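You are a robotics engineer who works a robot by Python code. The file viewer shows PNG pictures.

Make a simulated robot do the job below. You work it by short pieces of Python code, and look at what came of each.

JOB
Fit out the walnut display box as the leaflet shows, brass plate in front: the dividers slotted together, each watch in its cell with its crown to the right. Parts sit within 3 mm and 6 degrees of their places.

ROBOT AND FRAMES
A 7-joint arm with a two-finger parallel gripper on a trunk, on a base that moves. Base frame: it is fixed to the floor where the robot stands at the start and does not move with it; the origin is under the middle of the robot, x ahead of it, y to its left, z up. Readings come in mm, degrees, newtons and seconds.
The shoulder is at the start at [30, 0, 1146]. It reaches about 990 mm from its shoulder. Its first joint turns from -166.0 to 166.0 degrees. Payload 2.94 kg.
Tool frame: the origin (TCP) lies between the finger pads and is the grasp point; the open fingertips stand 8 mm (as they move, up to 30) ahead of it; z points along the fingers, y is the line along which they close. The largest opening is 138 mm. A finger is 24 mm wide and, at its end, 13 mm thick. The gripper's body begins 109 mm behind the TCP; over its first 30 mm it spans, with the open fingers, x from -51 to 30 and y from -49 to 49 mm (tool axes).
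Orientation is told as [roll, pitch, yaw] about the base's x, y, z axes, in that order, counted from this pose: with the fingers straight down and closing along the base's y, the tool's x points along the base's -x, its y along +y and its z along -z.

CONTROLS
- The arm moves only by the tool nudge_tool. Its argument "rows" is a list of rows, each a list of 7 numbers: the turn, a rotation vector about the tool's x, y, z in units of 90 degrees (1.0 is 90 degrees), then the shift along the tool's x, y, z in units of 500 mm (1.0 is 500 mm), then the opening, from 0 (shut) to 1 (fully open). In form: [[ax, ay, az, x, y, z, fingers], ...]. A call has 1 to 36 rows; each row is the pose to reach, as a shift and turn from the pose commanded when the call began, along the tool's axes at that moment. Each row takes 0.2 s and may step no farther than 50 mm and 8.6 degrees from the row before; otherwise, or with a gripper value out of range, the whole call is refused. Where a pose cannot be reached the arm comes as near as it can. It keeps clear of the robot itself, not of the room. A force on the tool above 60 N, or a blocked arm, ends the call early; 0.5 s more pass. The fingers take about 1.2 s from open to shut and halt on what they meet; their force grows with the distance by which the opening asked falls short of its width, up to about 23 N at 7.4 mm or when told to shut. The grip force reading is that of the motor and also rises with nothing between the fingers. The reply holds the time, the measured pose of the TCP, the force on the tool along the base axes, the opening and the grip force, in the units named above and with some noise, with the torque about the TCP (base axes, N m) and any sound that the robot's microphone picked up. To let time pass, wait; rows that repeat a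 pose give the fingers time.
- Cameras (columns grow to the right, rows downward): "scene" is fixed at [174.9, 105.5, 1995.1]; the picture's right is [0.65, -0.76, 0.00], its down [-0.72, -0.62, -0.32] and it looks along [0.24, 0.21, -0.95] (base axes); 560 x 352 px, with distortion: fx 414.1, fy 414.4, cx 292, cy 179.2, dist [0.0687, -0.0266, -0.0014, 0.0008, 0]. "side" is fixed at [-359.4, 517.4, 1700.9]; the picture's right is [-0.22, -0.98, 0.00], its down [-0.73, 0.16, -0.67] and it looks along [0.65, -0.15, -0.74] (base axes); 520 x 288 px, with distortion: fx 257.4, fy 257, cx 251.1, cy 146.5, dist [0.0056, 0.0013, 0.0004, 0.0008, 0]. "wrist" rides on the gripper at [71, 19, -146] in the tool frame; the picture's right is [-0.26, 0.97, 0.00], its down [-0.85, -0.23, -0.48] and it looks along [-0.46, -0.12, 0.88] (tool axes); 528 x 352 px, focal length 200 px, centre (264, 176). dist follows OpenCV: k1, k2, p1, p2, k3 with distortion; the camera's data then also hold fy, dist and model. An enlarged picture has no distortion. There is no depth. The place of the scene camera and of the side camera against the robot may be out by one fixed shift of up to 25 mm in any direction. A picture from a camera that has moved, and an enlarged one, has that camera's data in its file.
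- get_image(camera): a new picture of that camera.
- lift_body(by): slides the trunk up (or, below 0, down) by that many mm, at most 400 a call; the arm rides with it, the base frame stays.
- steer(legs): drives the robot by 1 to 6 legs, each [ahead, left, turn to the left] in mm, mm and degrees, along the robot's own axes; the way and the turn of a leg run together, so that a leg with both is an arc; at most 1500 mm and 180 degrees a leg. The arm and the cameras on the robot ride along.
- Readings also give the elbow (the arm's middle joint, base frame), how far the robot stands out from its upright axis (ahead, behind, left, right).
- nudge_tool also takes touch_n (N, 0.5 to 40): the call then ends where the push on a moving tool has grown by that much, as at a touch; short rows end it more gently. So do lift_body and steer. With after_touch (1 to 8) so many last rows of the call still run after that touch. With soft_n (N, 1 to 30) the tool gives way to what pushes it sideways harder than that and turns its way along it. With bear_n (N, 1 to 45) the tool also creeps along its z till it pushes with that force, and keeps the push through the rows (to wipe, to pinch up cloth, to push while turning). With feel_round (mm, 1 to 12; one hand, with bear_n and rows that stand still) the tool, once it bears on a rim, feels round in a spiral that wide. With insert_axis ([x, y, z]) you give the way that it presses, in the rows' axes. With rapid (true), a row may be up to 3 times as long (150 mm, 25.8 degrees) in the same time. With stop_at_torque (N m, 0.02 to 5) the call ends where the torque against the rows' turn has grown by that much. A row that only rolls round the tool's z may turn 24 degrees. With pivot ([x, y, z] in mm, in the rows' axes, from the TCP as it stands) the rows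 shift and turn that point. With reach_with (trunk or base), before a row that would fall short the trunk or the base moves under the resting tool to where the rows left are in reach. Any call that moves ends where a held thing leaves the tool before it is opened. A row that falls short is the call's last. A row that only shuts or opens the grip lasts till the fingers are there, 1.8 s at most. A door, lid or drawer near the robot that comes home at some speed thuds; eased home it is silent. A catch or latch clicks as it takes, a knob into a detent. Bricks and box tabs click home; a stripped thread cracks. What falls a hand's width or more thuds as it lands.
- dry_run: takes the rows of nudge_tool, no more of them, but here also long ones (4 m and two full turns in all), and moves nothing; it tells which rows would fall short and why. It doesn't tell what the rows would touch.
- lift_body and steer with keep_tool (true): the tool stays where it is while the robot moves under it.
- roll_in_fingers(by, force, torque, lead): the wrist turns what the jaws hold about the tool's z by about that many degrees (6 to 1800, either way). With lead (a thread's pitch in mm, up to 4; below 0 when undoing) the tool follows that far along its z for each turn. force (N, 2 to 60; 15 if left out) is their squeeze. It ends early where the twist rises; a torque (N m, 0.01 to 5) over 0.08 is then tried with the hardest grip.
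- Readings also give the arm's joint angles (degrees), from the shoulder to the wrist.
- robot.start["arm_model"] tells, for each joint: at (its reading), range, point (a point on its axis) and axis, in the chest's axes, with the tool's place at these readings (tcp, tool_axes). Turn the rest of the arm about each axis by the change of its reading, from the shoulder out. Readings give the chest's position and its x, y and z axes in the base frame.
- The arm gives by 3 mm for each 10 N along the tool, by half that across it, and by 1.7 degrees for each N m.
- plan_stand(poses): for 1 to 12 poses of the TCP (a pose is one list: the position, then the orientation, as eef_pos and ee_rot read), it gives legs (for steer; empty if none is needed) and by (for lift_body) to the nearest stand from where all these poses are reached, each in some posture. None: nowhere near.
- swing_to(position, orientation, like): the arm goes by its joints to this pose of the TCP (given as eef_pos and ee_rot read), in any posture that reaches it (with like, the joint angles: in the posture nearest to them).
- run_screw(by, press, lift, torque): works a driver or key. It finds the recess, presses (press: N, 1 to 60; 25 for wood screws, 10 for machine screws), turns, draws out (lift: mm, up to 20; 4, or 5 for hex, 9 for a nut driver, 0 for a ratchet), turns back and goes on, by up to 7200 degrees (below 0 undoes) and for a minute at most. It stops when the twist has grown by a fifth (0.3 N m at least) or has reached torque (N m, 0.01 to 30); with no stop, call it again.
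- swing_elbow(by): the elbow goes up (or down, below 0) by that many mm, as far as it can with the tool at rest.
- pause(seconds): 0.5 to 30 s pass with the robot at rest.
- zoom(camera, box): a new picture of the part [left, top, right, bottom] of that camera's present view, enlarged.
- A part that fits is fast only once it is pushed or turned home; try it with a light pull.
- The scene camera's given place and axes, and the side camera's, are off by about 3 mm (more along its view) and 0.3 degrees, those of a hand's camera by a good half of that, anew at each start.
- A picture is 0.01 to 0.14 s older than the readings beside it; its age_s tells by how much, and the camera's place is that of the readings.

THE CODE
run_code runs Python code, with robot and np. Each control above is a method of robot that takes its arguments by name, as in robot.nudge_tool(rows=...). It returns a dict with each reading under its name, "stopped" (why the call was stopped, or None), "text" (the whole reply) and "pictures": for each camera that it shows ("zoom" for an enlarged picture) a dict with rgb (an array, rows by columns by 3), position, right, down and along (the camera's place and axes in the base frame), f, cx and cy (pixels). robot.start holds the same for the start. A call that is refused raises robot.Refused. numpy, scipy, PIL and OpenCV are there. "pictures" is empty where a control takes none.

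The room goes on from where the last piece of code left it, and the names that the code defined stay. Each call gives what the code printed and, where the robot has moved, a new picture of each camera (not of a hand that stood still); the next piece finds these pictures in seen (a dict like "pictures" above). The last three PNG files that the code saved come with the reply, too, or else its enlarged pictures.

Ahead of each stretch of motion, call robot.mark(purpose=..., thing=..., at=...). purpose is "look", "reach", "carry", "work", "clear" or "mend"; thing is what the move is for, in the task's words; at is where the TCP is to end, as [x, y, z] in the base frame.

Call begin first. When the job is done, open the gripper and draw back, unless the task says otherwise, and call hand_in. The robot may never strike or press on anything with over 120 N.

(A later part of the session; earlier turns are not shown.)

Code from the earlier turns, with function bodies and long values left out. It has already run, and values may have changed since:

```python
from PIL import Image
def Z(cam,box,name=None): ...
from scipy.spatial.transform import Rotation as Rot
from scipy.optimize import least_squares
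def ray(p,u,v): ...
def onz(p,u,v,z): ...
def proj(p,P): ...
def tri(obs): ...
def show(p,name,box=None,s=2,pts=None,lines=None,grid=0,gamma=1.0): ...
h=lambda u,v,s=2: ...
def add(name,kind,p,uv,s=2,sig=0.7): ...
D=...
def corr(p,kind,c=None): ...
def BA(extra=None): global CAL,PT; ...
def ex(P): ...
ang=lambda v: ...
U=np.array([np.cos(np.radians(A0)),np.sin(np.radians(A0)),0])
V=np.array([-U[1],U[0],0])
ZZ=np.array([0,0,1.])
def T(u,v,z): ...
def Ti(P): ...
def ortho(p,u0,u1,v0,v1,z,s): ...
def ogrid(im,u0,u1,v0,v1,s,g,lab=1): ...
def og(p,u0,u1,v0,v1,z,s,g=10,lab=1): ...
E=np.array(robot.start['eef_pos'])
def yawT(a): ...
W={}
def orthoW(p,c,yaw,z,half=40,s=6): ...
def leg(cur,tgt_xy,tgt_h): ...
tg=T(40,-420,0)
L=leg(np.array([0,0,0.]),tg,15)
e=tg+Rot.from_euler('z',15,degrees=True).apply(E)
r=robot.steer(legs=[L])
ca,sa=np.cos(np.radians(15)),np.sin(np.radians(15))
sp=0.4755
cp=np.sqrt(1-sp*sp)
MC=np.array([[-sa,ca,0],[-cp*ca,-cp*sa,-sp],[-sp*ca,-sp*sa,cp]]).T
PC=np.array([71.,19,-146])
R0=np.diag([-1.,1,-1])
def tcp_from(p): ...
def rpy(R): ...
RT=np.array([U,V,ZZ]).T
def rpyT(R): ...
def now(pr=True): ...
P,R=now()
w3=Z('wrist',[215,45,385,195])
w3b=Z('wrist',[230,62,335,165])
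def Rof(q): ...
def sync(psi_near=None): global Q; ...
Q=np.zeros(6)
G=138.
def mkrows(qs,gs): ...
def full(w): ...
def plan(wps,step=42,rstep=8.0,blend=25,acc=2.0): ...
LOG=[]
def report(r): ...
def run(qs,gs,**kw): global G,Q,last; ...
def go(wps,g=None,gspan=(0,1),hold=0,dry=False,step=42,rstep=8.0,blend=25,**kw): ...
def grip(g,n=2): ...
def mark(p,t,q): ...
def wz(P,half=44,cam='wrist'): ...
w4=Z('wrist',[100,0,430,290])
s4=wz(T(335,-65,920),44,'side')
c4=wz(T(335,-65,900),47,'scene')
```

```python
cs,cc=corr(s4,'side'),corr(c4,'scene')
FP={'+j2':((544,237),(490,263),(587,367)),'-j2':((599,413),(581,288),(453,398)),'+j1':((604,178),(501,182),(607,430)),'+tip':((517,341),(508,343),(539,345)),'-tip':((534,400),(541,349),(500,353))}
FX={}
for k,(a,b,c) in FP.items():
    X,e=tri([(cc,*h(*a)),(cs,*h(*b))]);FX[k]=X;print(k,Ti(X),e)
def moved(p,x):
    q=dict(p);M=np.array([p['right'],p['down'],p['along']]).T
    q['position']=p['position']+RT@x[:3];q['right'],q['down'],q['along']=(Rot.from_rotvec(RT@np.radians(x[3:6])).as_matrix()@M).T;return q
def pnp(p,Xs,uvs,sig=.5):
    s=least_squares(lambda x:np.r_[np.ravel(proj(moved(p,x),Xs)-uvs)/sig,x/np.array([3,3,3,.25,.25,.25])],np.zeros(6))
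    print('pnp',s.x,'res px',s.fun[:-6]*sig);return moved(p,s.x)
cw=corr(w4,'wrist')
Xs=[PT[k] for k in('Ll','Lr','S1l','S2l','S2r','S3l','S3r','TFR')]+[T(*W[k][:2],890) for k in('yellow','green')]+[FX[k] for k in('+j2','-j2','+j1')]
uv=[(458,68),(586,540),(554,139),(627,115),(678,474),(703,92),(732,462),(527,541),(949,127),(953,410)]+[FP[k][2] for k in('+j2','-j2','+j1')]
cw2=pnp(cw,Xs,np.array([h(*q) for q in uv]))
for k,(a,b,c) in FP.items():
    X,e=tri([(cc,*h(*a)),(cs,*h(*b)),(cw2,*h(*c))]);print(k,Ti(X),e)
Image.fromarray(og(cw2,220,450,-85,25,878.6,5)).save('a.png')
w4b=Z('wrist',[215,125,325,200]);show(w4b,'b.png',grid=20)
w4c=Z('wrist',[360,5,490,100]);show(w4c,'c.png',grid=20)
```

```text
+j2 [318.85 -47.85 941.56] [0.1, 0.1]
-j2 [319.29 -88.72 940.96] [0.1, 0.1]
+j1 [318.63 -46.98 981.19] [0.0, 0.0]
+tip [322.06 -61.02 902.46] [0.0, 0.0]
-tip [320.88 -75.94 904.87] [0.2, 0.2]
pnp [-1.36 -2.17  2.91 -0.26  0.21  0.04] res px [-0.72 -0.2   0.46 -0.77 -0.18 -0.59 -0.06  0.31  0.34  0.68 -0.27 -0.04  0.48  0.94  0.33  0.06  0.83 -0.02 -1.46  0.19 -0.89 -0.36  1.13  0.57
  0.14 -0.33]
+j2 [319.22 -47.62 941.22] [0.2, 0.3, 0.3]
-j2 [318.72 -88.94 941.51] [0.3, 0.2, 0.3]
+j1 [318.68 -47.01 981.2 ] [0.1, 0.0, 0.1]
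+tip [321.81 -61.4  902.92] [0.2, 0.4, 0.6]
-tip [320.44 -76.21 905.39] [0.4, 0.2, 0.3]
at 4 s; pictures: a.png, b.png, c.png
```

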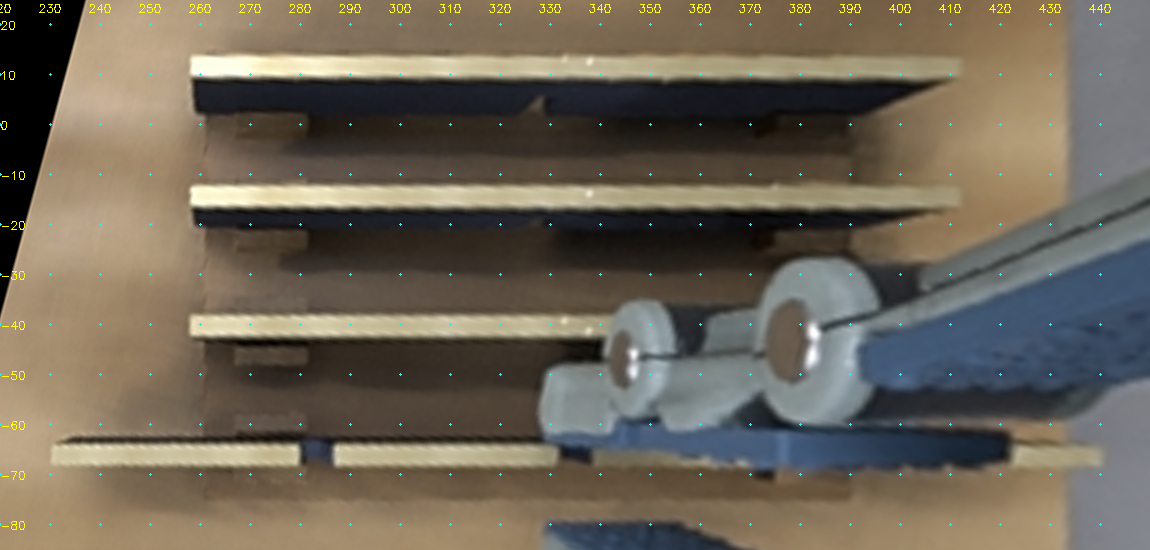

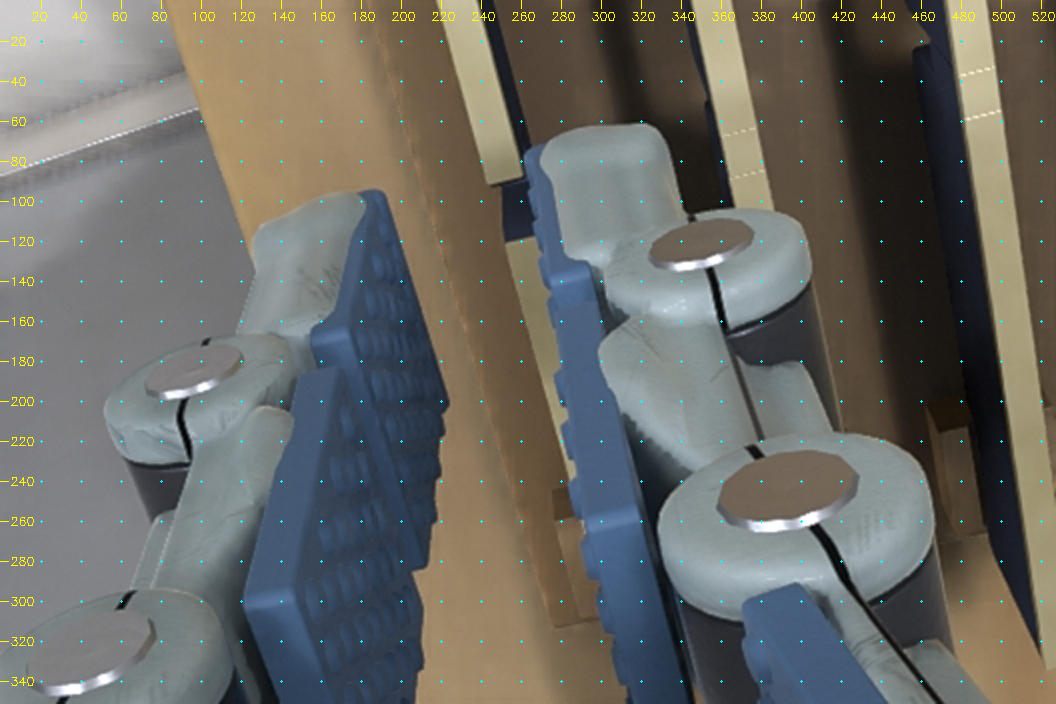

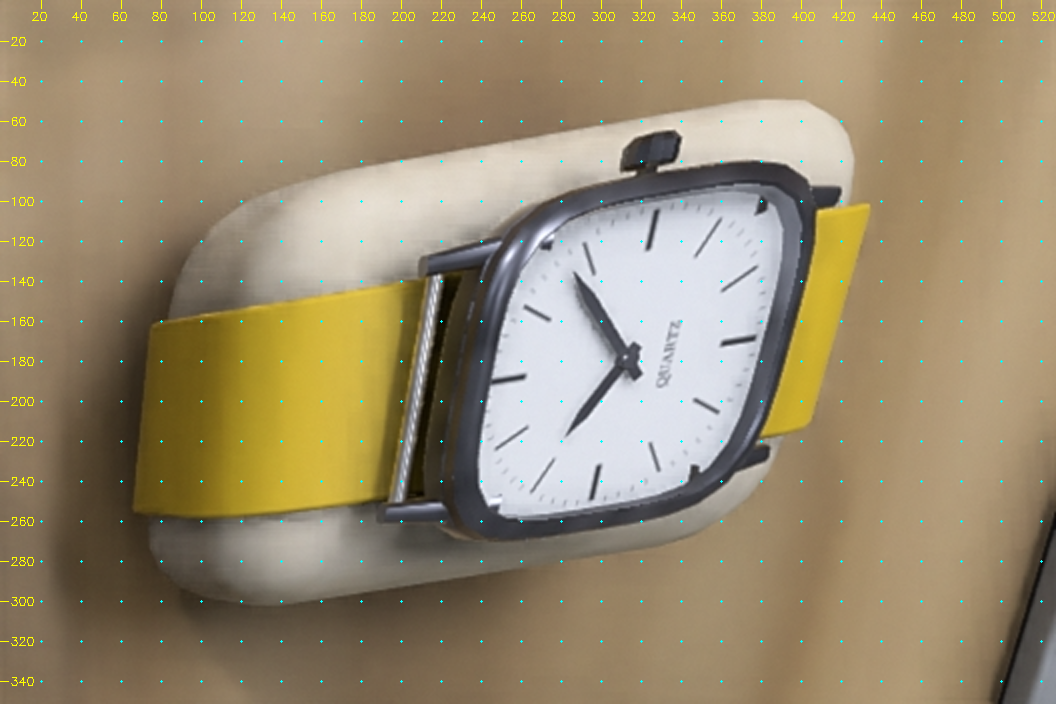

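```python
Q[:3]=[334,-68.3,932.5]   # from here on Q is kept in the fixed cameras' frame; tips are 30 mm under it
go([(335.3,-65.8,915,0),(335.3,-65.8,892,0)],step=16,blend=8)
grip(0,3)
w5=Z('wrist',[170,0,370,260]);show(w5,'a.png')
s5=wz(T(335,-65,890),44,'side');show(s5,'b.png')
c5=wz(T(335,-65,890),47,'scene');show(c5,'c.png')
```

```text
t 5.8 stop: None | cmd [335.3 -65.8 892.    0.    0.    0. ] | cam [337.26 -64.53 887.84] [-0.01 -0.19 -0.05] | eef [336.18 -63.94 889.1 ]
   F [-0.73 -0.21 -0.2 ] Tq [0.02 0.03 0.  ] w 13.6 gf 0.0 J [-11.5, 31.8, -18.3, 117.1, 17.3, 33.4, 35.2] chest z 1146.0
    {"joints allow a turn about the tool's z of": [180.0, -280.0]}
t 6.7 stop: None | cmd [335.3 -65.8 892.    0.    0.    0. ] | cam [337.27 -64.38 887.83] [ 0.   -0.19 -0.07] | eef [336.27 -63.74 889.2 ]
   F [ 0.36 -0.61 -0.3 ] Tq [ 0.    0.03 -0.02] w 4.2 gf 20.8 J [-11.5, 31.8, -18.3, 117.1, 17.3, 33.4, 35.2] chest z 1146.0
    {'mean force': [-0.2, -0.24, 0.15], "joints allow a turn about the tool's z of": [180.0, -280.0]}
at 7 s; pictures: scene, wrist, side, a.png, b.png, c.png
```

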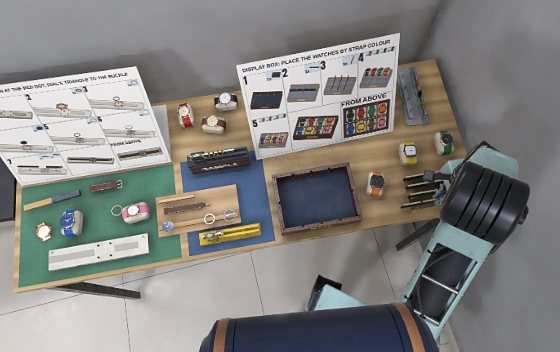

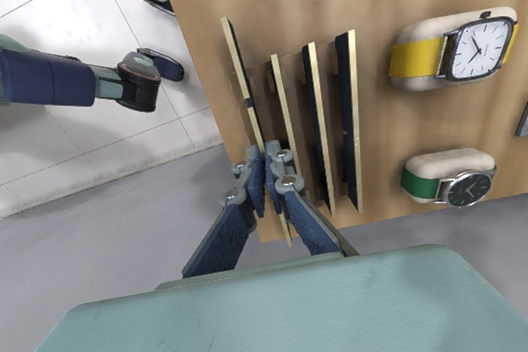

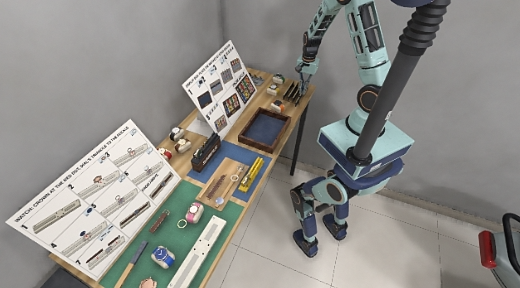

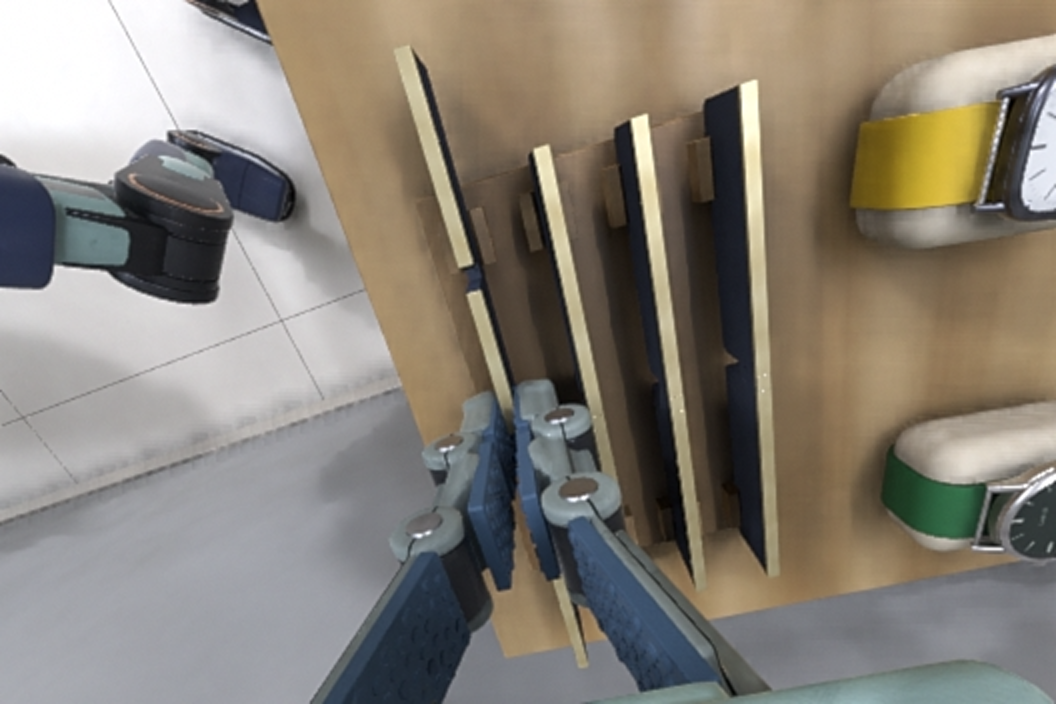

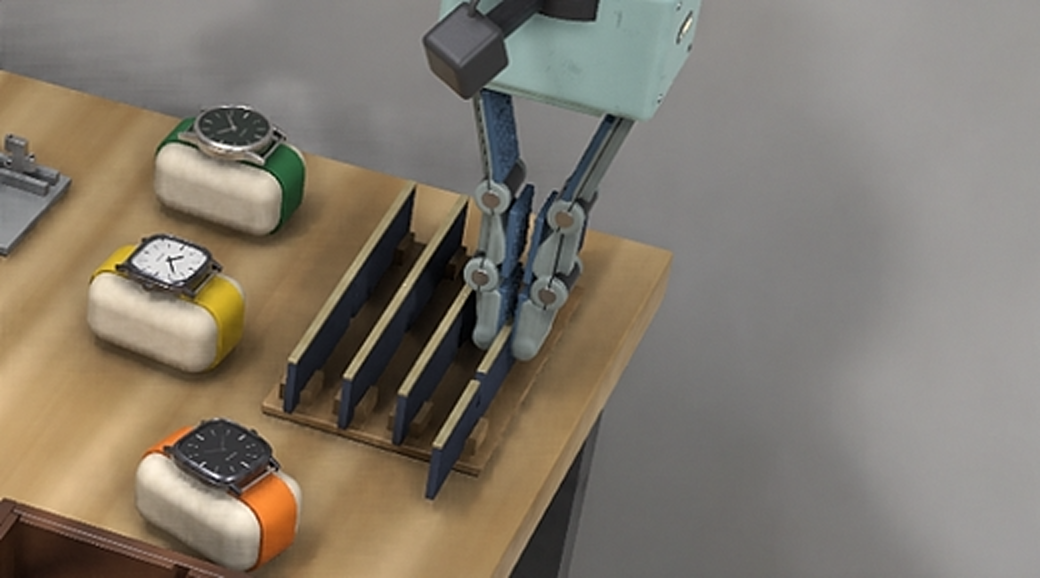

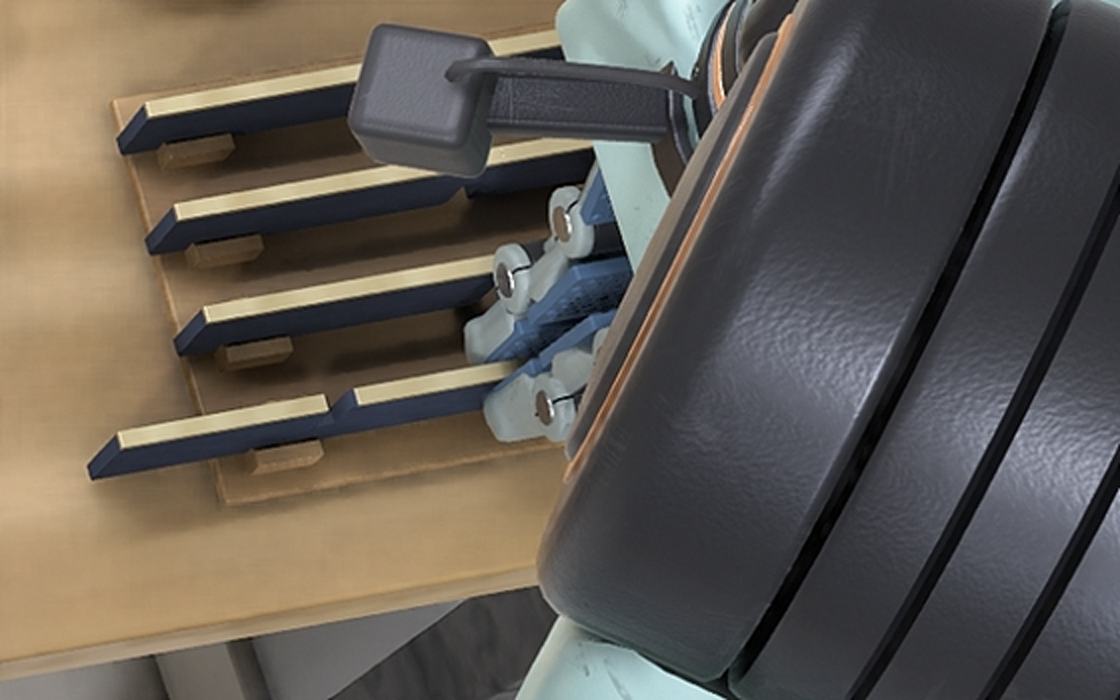

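```python
mark('carry','long divider',(0,0.3,894))
go([(335.3,-65.8,970,0),(0,0.3,970,0),(0,0.3,931,0)],step=36,blend=35,hold=1)
def quad(uc,vc,z,lu,lv): return [T(uc+a*lu/2,vc+b*lv/2,z) for a,b in((-1,-1),(1,-1),(1,1),(-1,1),(-1,-1))]
c6=wz(T(0,0,900),50,'scene');s6=wz(T(0,0,900),44,'side');w6=Z('wrist',[170,0,370,260])
show(c6,'a.png');show(s6,'b.png');show(w6,'c.png')
```

```text
t 10.5 stop: None | cmd [  0.    0.3 931.    0.    0.    0. ] | cam [  1.01   1.43 929.83] [ 0.11  0.03 -0.09] | eef [  0.83   2.93 931.1 ]
   F [-0.15 -0.77 -0.9 ] Tq [ 0.02  0.01 -0.01] w 4.2 gf 20.9 J [-56.2, 22.6, -13.1, 122.1, 8.5, 36.0, 91.1] chest z 1145.9
    {"joints allow a turn about the tool's z of": [130.0, -330.0]}
at 10 s; pictures: scene, wrist, side, a.png, b.png, c.png
```

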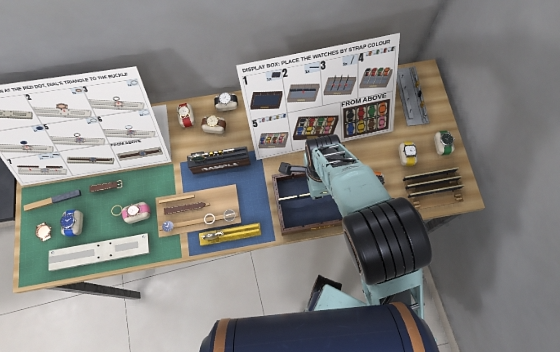

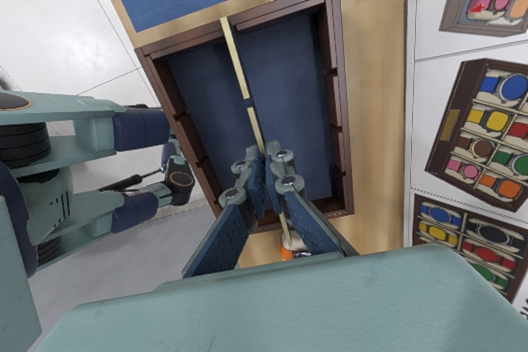

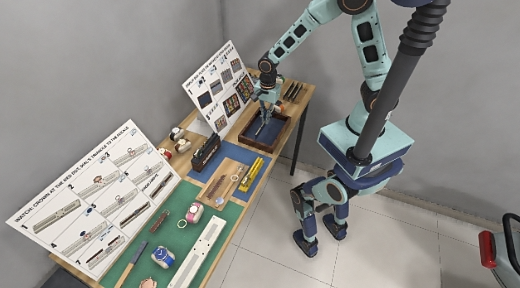

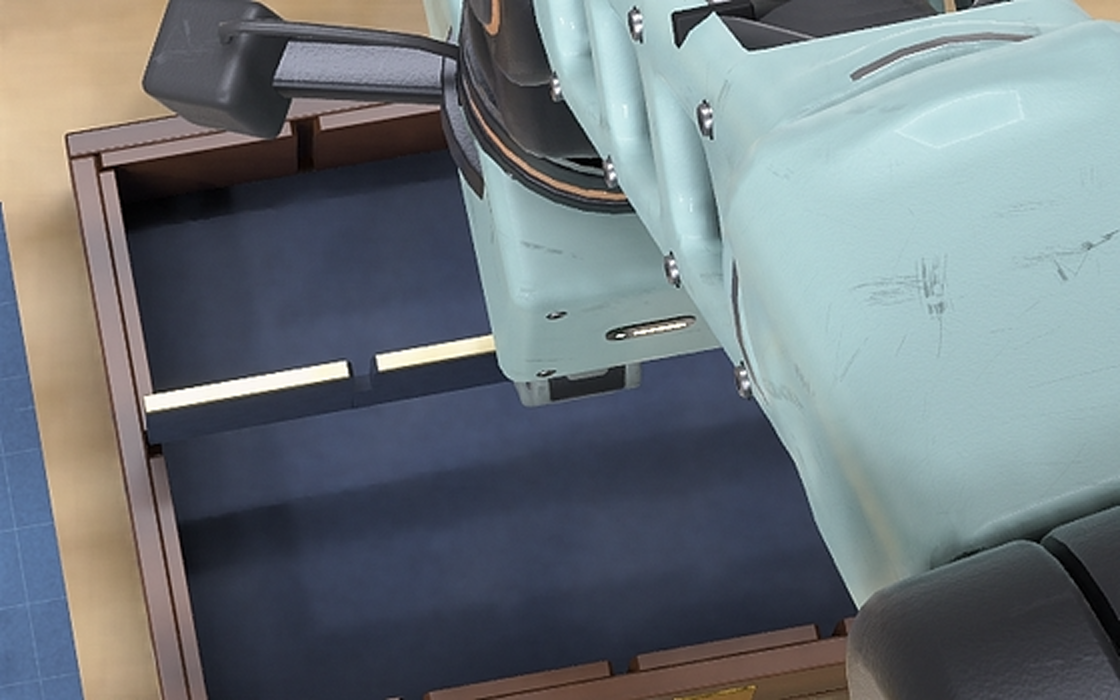

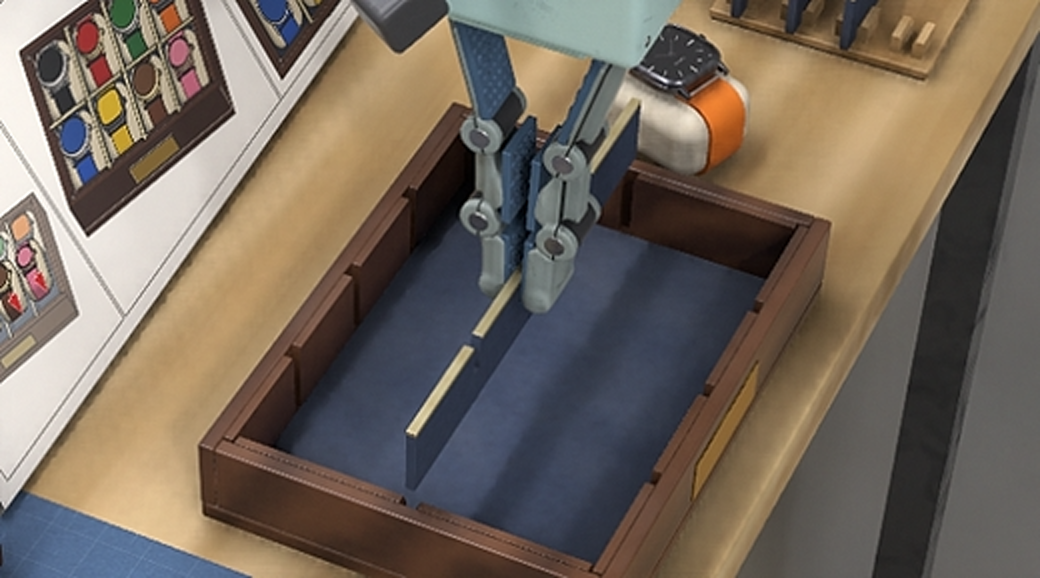

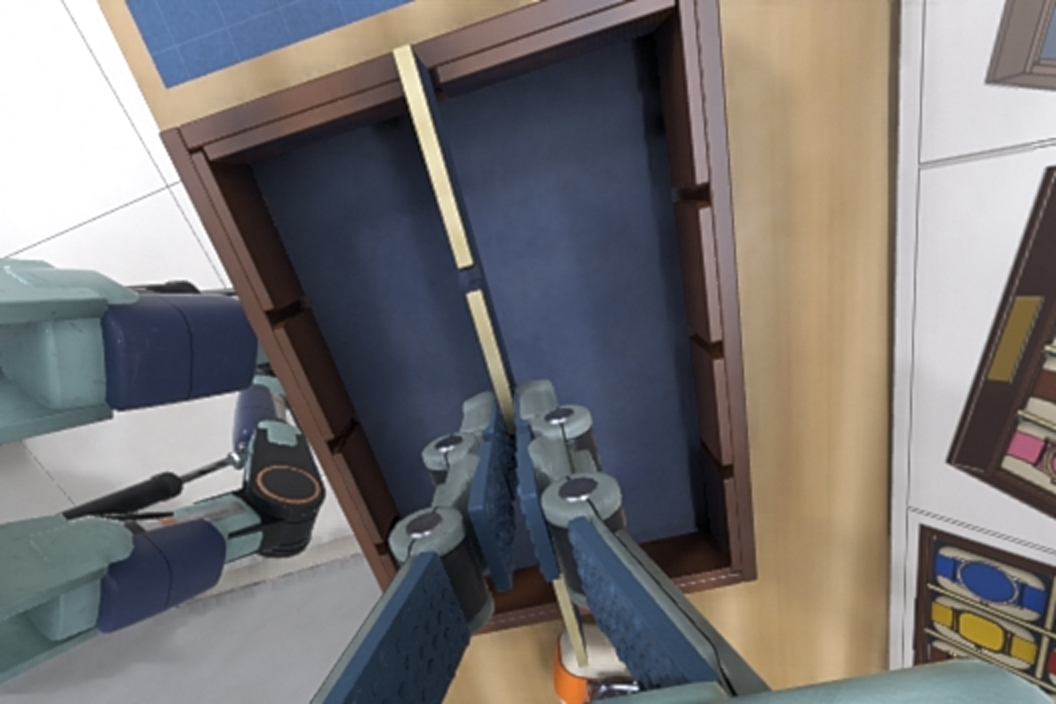

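```python
cc,cs,cw=corr(c6,'scene'),corr(s6,'side'),corr(w6,'wrist')
ZT=883.55
Xs=[T(-111.8,-83.7,ZT),T(111.8,83.7,ZT),T(-111.8,-77.7,ZT),T(-55.2,77.7,ZT),T(-55.2,-77.7,ZT),T(-3.5,77.7,ZT),T(-3.5,-77.7,ZT)]
uv=[(160,131),(756,579),(178,127),(710,183),(265,314),(722,342),(327,443)]
cw2=pnp(cw,Xs,np.array([h(*q) for q in uv]))
for n,obs in (('left top',[(cc,145,405),(cs,413,434)]),('notch a',[(cc,348,369),(cs,468,348)]),('notch b',[(cc,377,363),(cs,479,334)]),('left bot',[(cc,149,444),(cs,417,489)]),
  ('left top w',[(cw2,402,48),(cs,413,434)]),('right top w',[(cw2,584,666),(cs,635,100)]),('BL',[(cc,66,135),(cs,200,446)])):
    X,e=tri([(p,*h(u,v)) for p,u,v in obs]);print(n,Ti(X),e)
def boxlines():
    L=[quad(0,0,ZT,223.6,167.4),quad(0,0,ZT,211.6,155.4)]
    for u in(-51.7,0,51.7):
        for v in(-75.7,75.7): L.append(quad(u,v,ZT,7,4))
    for u in(-103.8,103.8): L.append(quad(u,0,ZT,4,7))
    return L
show(cw2,'a.png',lines=boxlines()+[quad(0,0,918.6,209.6,4)],gamma=.6)
show(cs,'b.png',box=[170,30,350,270],s=4,lines=boxlines()+[quad(0,0,918.6,209.6,4),quad(0,0,890,209.6,4)],gamma=.6)
wa=Z('wrist',[190,5,278,64]);wb=Z('wrist',[240,195,328,254])
show(wa,'t.png',gamma=.5,s=1.5);i1=np.array(Image.open('t.png'));show(wb,'t.png',gamma=.5,s=1.5);i2=np.array(Image.open('t.png'))
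import os;os.remove('t.png');Image.fromarray(np.vstack([i1,i2])).save('c.png')
```

```text
pnp [-1.63 -4.61  3.46  0.18 -0.14  0.33] res px [ 0.02  1.27 -0.11  0.42 -0.18  0.29  0.38  0.25 -0.2  -0.94  0.62 -0.77 -0.72 -0.76]
left top [-104.48   -0.55  920.57] [0.2, 0.2]
notch a [-54.85   0.34 919.96] [0.3, 0.3]
notch b [-47.74  -0.34 921.56] [0.2, 0.2]
left bot [-104.72   -2.71  893.18] [0.2, 0.2]
left top w [-104.82   -1.07  921.  ] [0.1, 0.1]
right top w [102.72   0.5  921.97] [0.2, 0.2]
BL [-111.73   84.02  882.64] [0.2, 0.2]
at 10 s; pictures: a.png, b.png, c.png
```

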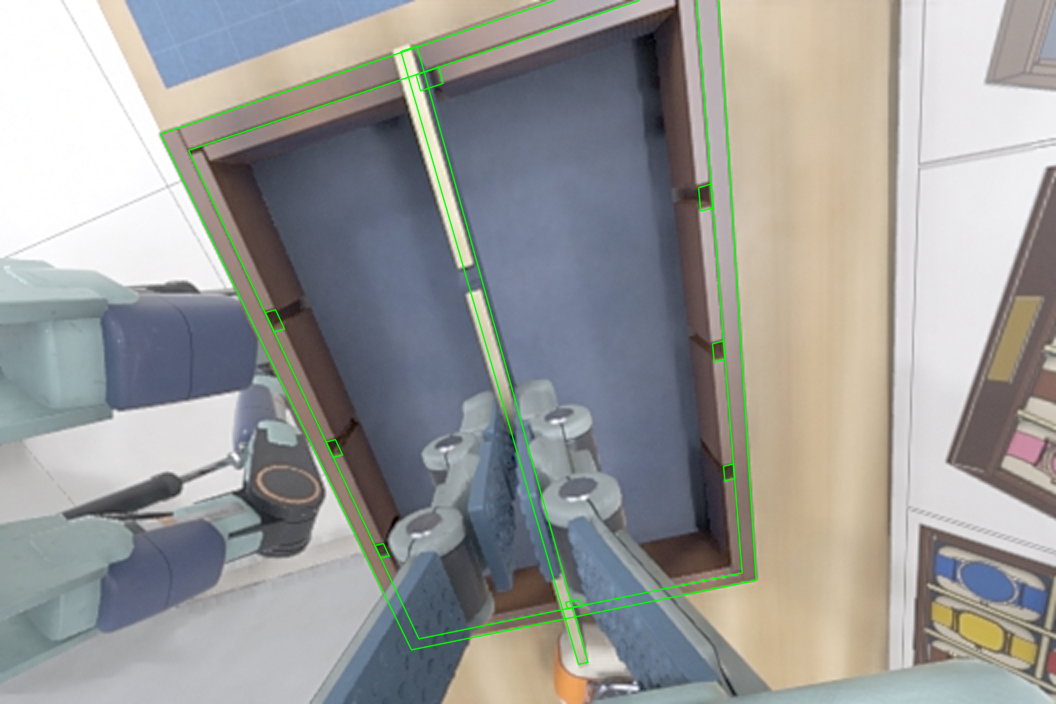

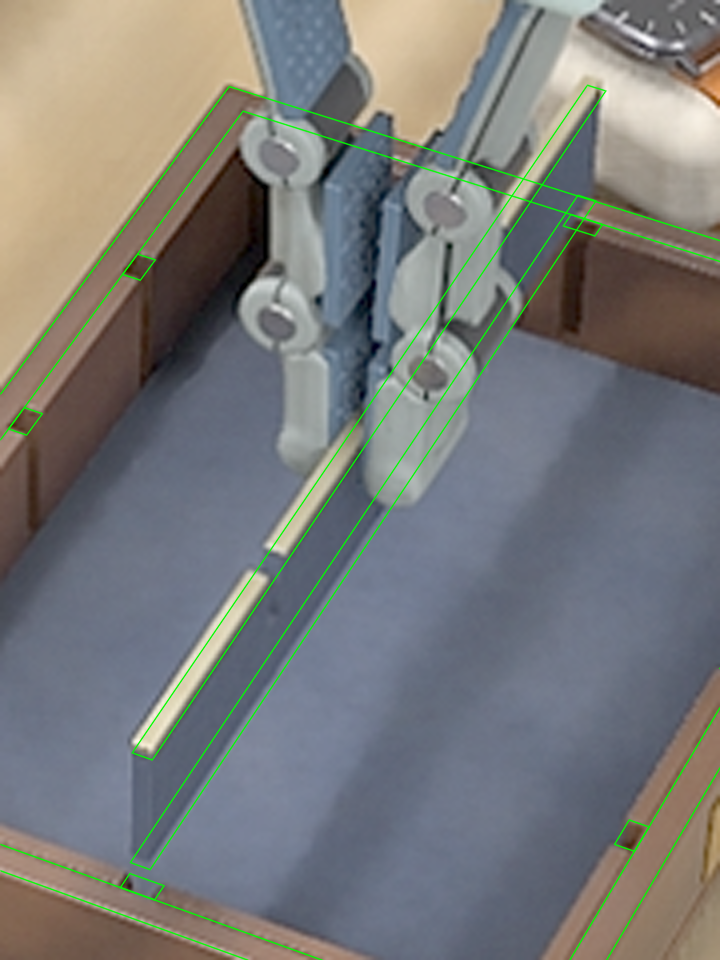

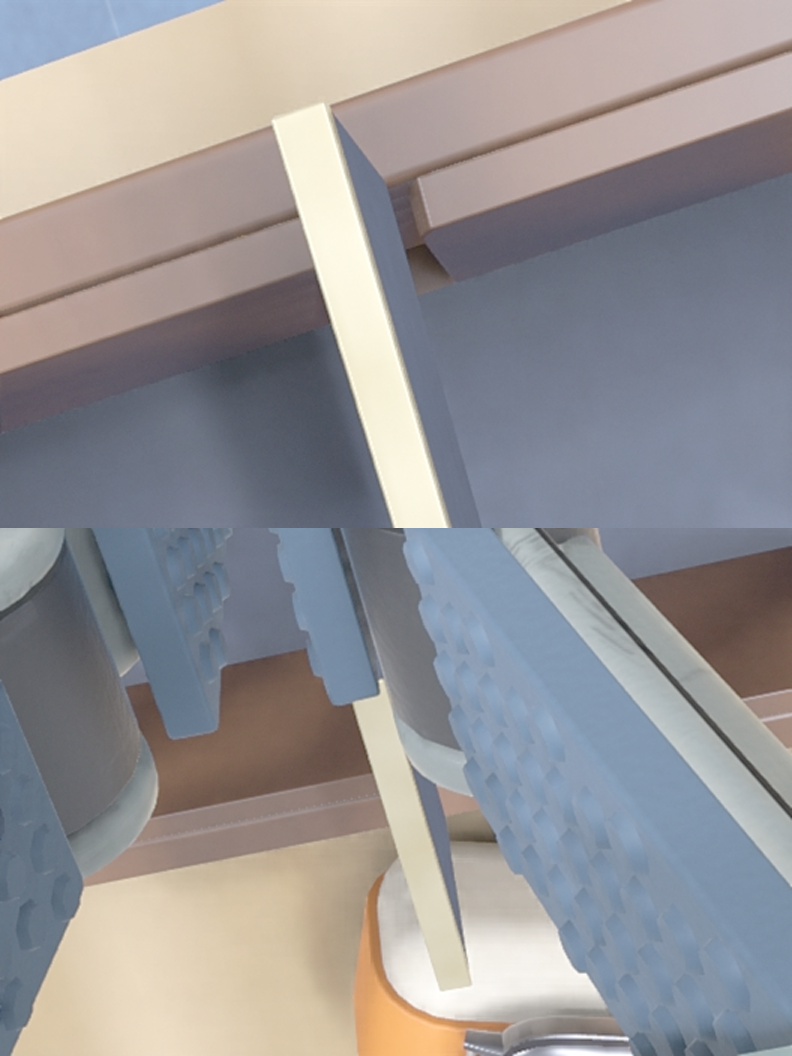

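```python
print(Ti(onz(cs,*h(635,100),920.8)),Ti(onz(cs,*h(413,434),920.8)))
Q[:4]=[0.15,-0.3,934.2,0.2]
r=go([(0,0.1,928,0),(0,0.1,892.5,0)],step=6,blend=2,touch_n=4)
print(r['text'])
c6=wz(T(0,0,900),50,'scene');s6=wz(T(0,0,900),44,'side');w6=Z('wrist',[170,0,370,260])
show(c6,'a.png');show(s6,'b.png');show(w6,'c.png',gamma=.7)
```

```text
[103.79   0.95 920.8 ] [-104.71   -0.86  920.8 ]
t 12.1 stop: stopped in row 5: the force on the tool changed by as much as was asked; the commanded pose now lies on the row's line, as far along as the tool got | cmd [  2.34   3.48 914.12  -0.04   0.09  -0.12] | cam [  2.34   3.48 914.12] [ 0.09 -0.12 -0.04] | eef [ -0.05   1.95 912.8 ]
   F [-0.33  0.25  0.8 ] Tq [-0.05  0.03 -0.02] w 4.2 gf 21.0 J [-55.6, 24.8, -12.5, 122.5, 9.4, 33.5, 90.3] chest z 1145.9
    {"joints allow a turn about the tool's z of": [130.0, -330.0], 'stopped in row 5': "the force on the tool changed by as much as was asked; the commanded pose now lies on the row's line, as far along as the tool got"}
t: 12.1
t: 12.1
eef_pos: [478.9, 265.8, 912.8]
ee_rot: [0.0, 0.0, -39.0]
force: [-0.1, 0.4, 0.8]
torque: [-0.02, 0.05, -0.02]
gripper_width: 4.2
grasp_force: 21.0
joint angles: [-55.6, 24.8, -12.5, 122.5, 9.4, 33.5, 90.3]
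elbow: [346.3, 88.9, 1459.3]
joints allow a turn about the tool's z of: [130.0, -330.0]
trunk travel left (down, up): [-366.0, 88.0]
robot x, y, heading: [247.3, -85.9, 15.3]
stands out: [370.0, 283.0, 373.0, 283.0]
chest position: [248.5, -87.3, 1145.9]
chest axes: [[0.9661, 0.2582, 0.0], [-0.2582, 0.9661, -0.0001], [0.0, 0.0001, 1.0]]
stopped in row 5: the force on the tool changed by as much as was asked; the commanded pose now lies on the row's line, as far along as the tool got
at 12 s; pictures: scene, wrist, side, a.png, b.png, c.png
```

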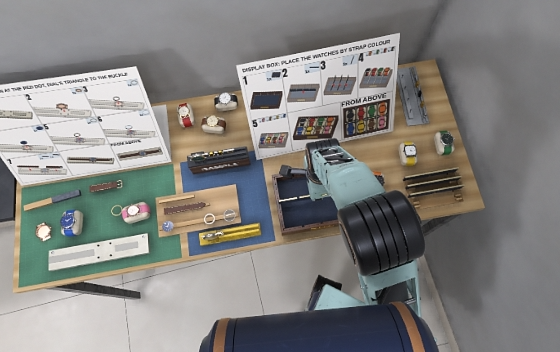

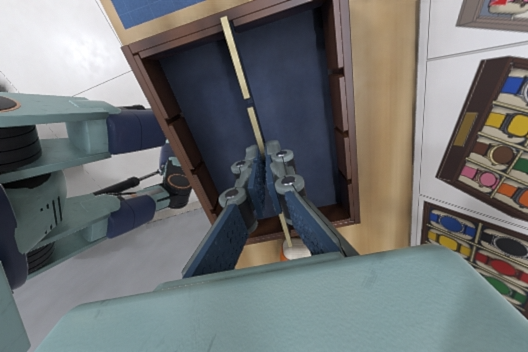

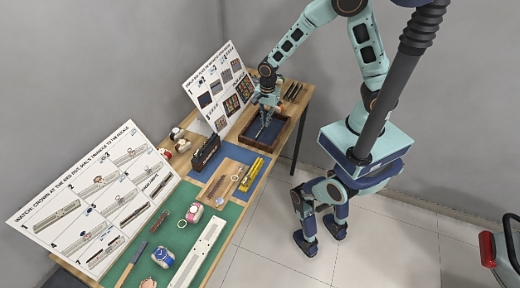

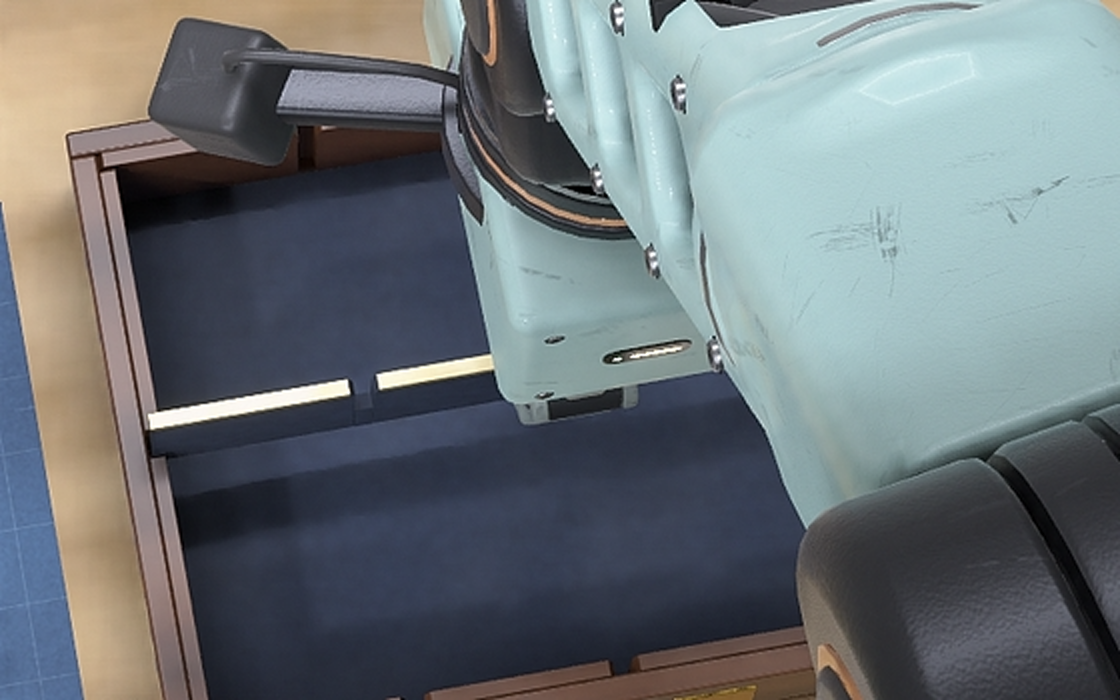

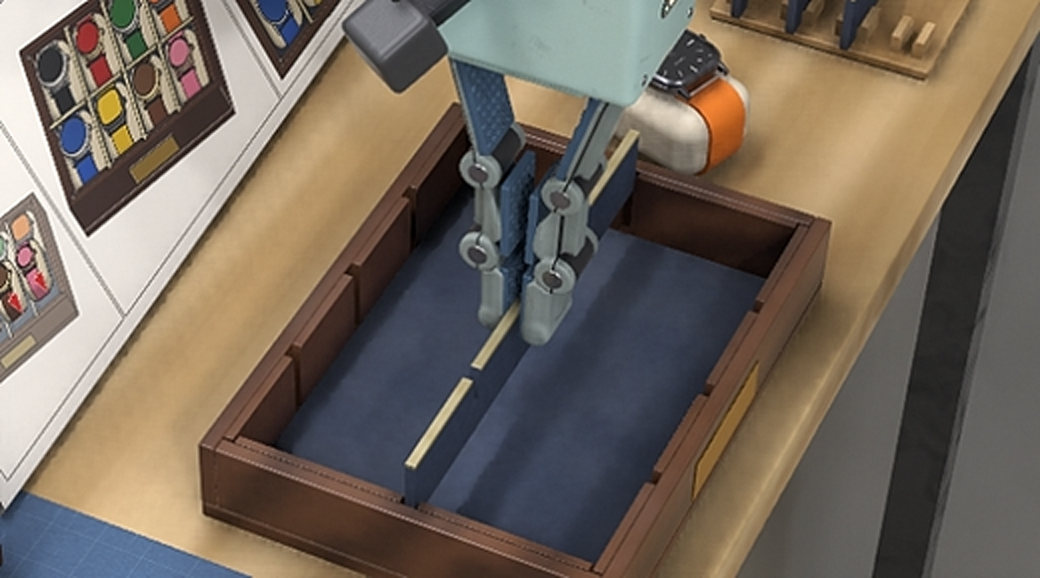

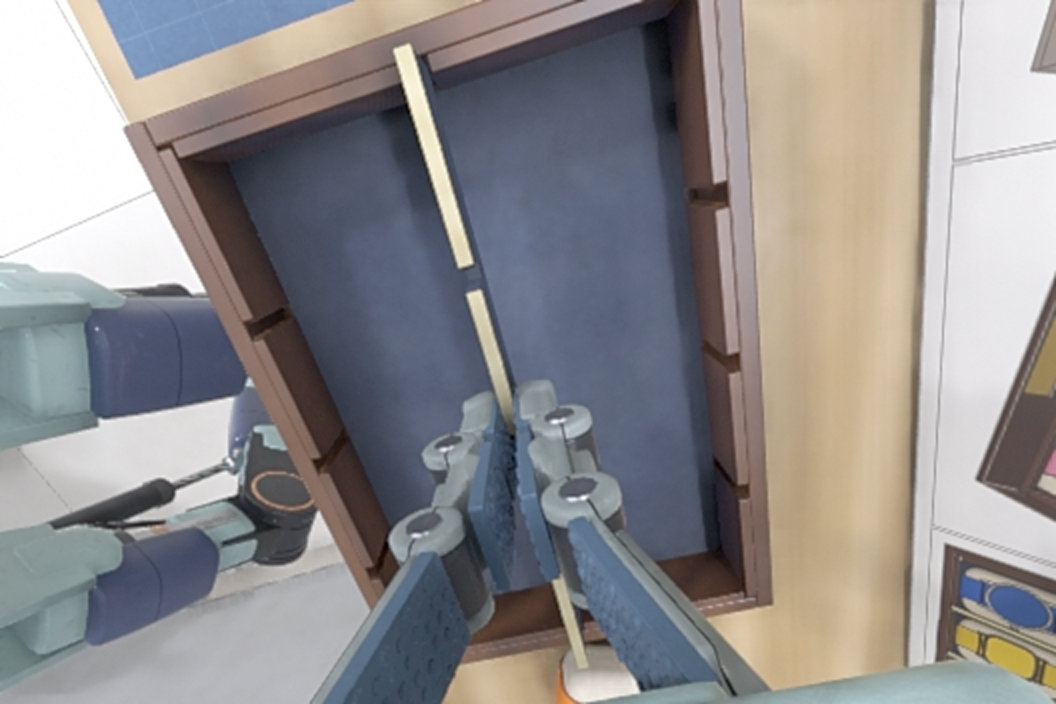

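```python
cc,cs,cw=corr(c6,'scene'),corr(s6,'side'),corr(w6,'wrist')
for n,obs in (('left top',[(cc,149,422),(cs,412,467)]),('notch a',[(cc,350,387),(cs,467,380)]),('notch b',[(cc,378,382),(cs,477,367)])):
    X,e=tri([(p,*h(u,v)) for p,u,v in obs]);print(n,Ti(X),e)
print(Ti(onz(cs,*h(633,131),903.5)))
def im_of(p,**kw):
    show(p,'/tmp/t_.png',**kw);return np.array(Image.open('/tmp/t_.png'))
wa=Z('wrist',[190,5,278,64]);wb=Z('wrist',[240,195,328,254])
Image.fromarray(np.vstack([im_of(wa,gamma=.6,s=1.5),im_of(wb,gamma=.6,s=1.5)])).save('c.png')
show(cs,'b.png',box=[270,50,350,130],s=10,gamma=.6)
show(cs,'a.png',box=[170,200,250,280],s=10,gamma=.6)
```

```text
left top [-103.93   -0.03  902.85] [0.3, 0.3]
notch a [-54.1    0.62 902.73] [0.2, 0.2]
notch b [-47.17   0.05 903.86] [0.0, 0.0]
[105.45   1.25 903.5 ]
at 12 s; pictures: c.png, b.png, a.png
```

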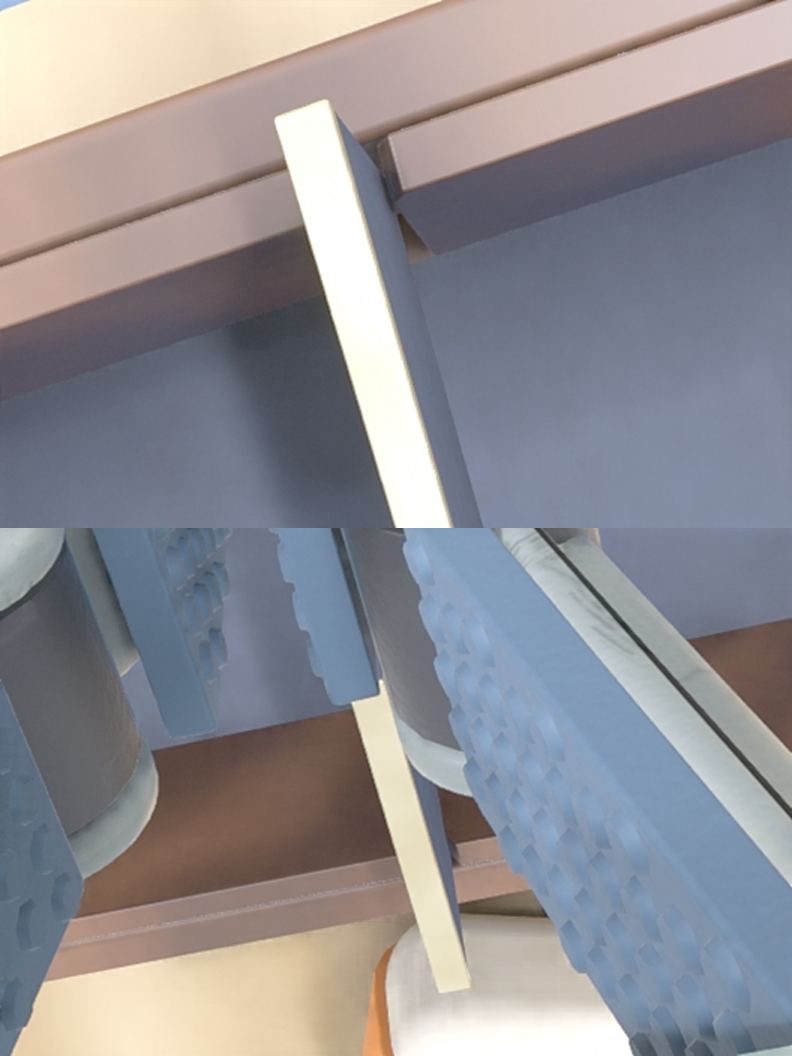

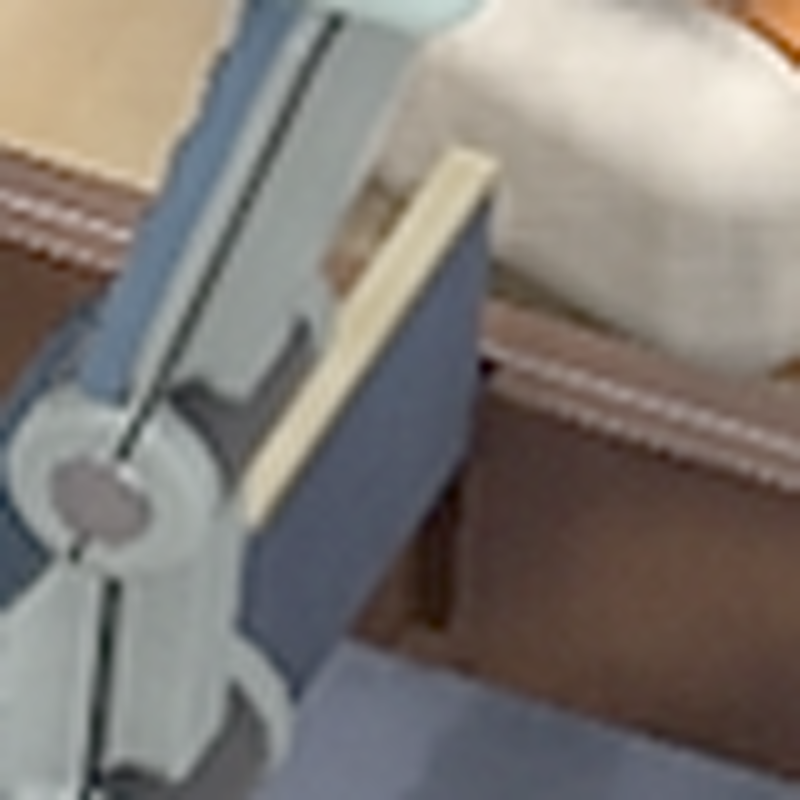

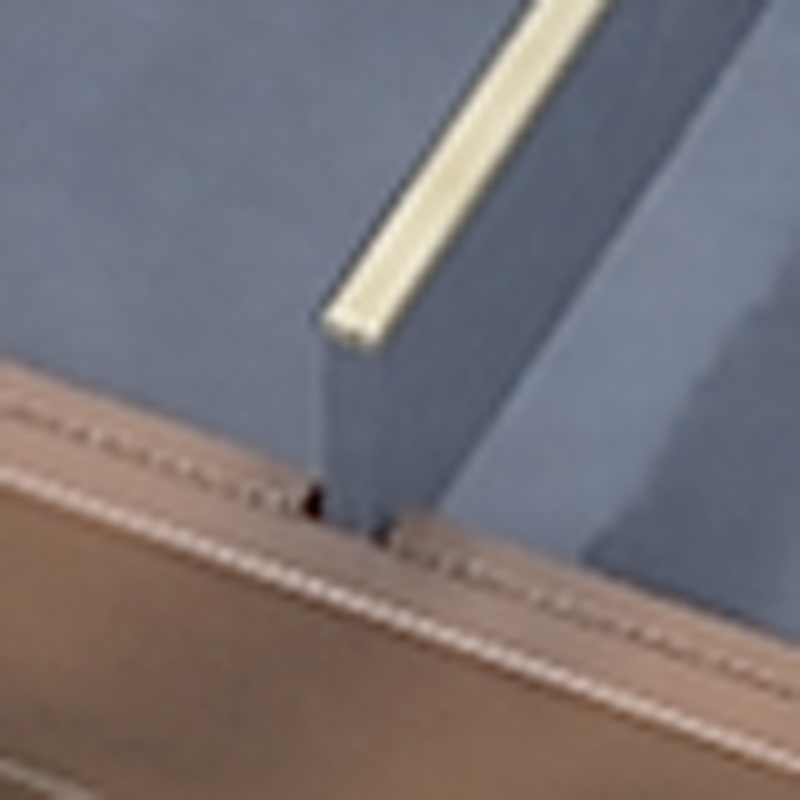

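```python
def run(qs,gs,**kw):
    global Q,G,last
    qs=list(qs);gs=list(gs)
    while qs:
        n=len(qs) if len(qs)<=36 else (len(qs)+1)//2 if len(qs)<=72 else 36
        m0=(LOG[-1][1]+LOG[-1][2])/2;Q0=Q.copy()
        r=last=robot.nudge_tool(rows=mkrows(qs[:n],gs[:n]),**kw)
        if r['stopped']:
            m1=(Ti(now(False)[0])+Ti(r['eef_pos']))/2
            pl=np.array([Q0]+qs[:n]);t=np.linspace(0,n,n*50+1)
            d=np.stack([np.interp(t,np.arange(n+1),pl[:,j]) for j in range(6)],1)
            i=np.argmin(np.linalg.norm(d[:,:3]-(Q0[:3]+m1-m0),axis=1));Q=d[i];G=np.interp(t[i],np.arange(n+1),[G]+gs[:n])
            report(r);return r
        Q=np.array(qs[n-1]);G=gs[n-1];qs=qs[n:];gs=gs[n:]
        report(r)
    return r
def report(r):
    P,R=now(False)
    F=np.array(r.get('mean force',r['force']));Tq=np.array(r['torque'])
    LOG.append((Q.copy(),Ti(P),Ti(r['eef_pos']),r['text']))
    print('t',r['t'],'stop:',(r['stopped'] or '')[:90],'| cmd',Q,'| cam',Ti(P),rpyT(R),'| eef',Ti(r['eef_pos']))
    print('   F',RT.T@F,'Tq',RT.T@Tq,'w',r['gripper_width'],'gf',r['grasp_force'],'J',r['joint angles'],'chest z',r['chest position'][2])
    ex=[k for k in r if k not in robot.start and not k.startswith(('joints allow','mean force','stopped'))]
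    if ex: print('   ',{k:r[k] for k in ex})
Q=np.array([0.6,0.5,916.4,0.1,0,0])
r=go([(0,0.1,912,0),(0,0.1,891,0)],step=6,blend=2,touch_n=9,hold=2)
c6=wz(T(0,0,900),50,'scene');s6=wz(T(0,0,900),44,'side');w6=Z('wrist',[170,0,370,260])
show(corr(c6,'scene'),'a.png',lines=[quad(0,0,880.5,209.6,4)]);show(corr(s6,'side'),'b.png',lines=[quad(0,0,880.5,209.6,4)]);show(w6,'c.png',gamma=.7)
```

```text
t 14.0 stop:  | cmd [  0.    0.1 891.    0.    0.    0. ] | cam [  0.75   0.59 890.88] [ 0.14 -0.1  -0.11] | eef [ -0.3    1.62 890.8 ]
   F [ 0.84 -0.73  8.37] Tq [-0.04  0.05  0.01] w 4.2 gf 20.9 J [-54.7, 27.9, -11.5, 122.8, 10.5, 30.1, 89.4] chest z 1145.1
at 14 s; pictures: scene, wrist, side, a.png, b.png, c.png
```

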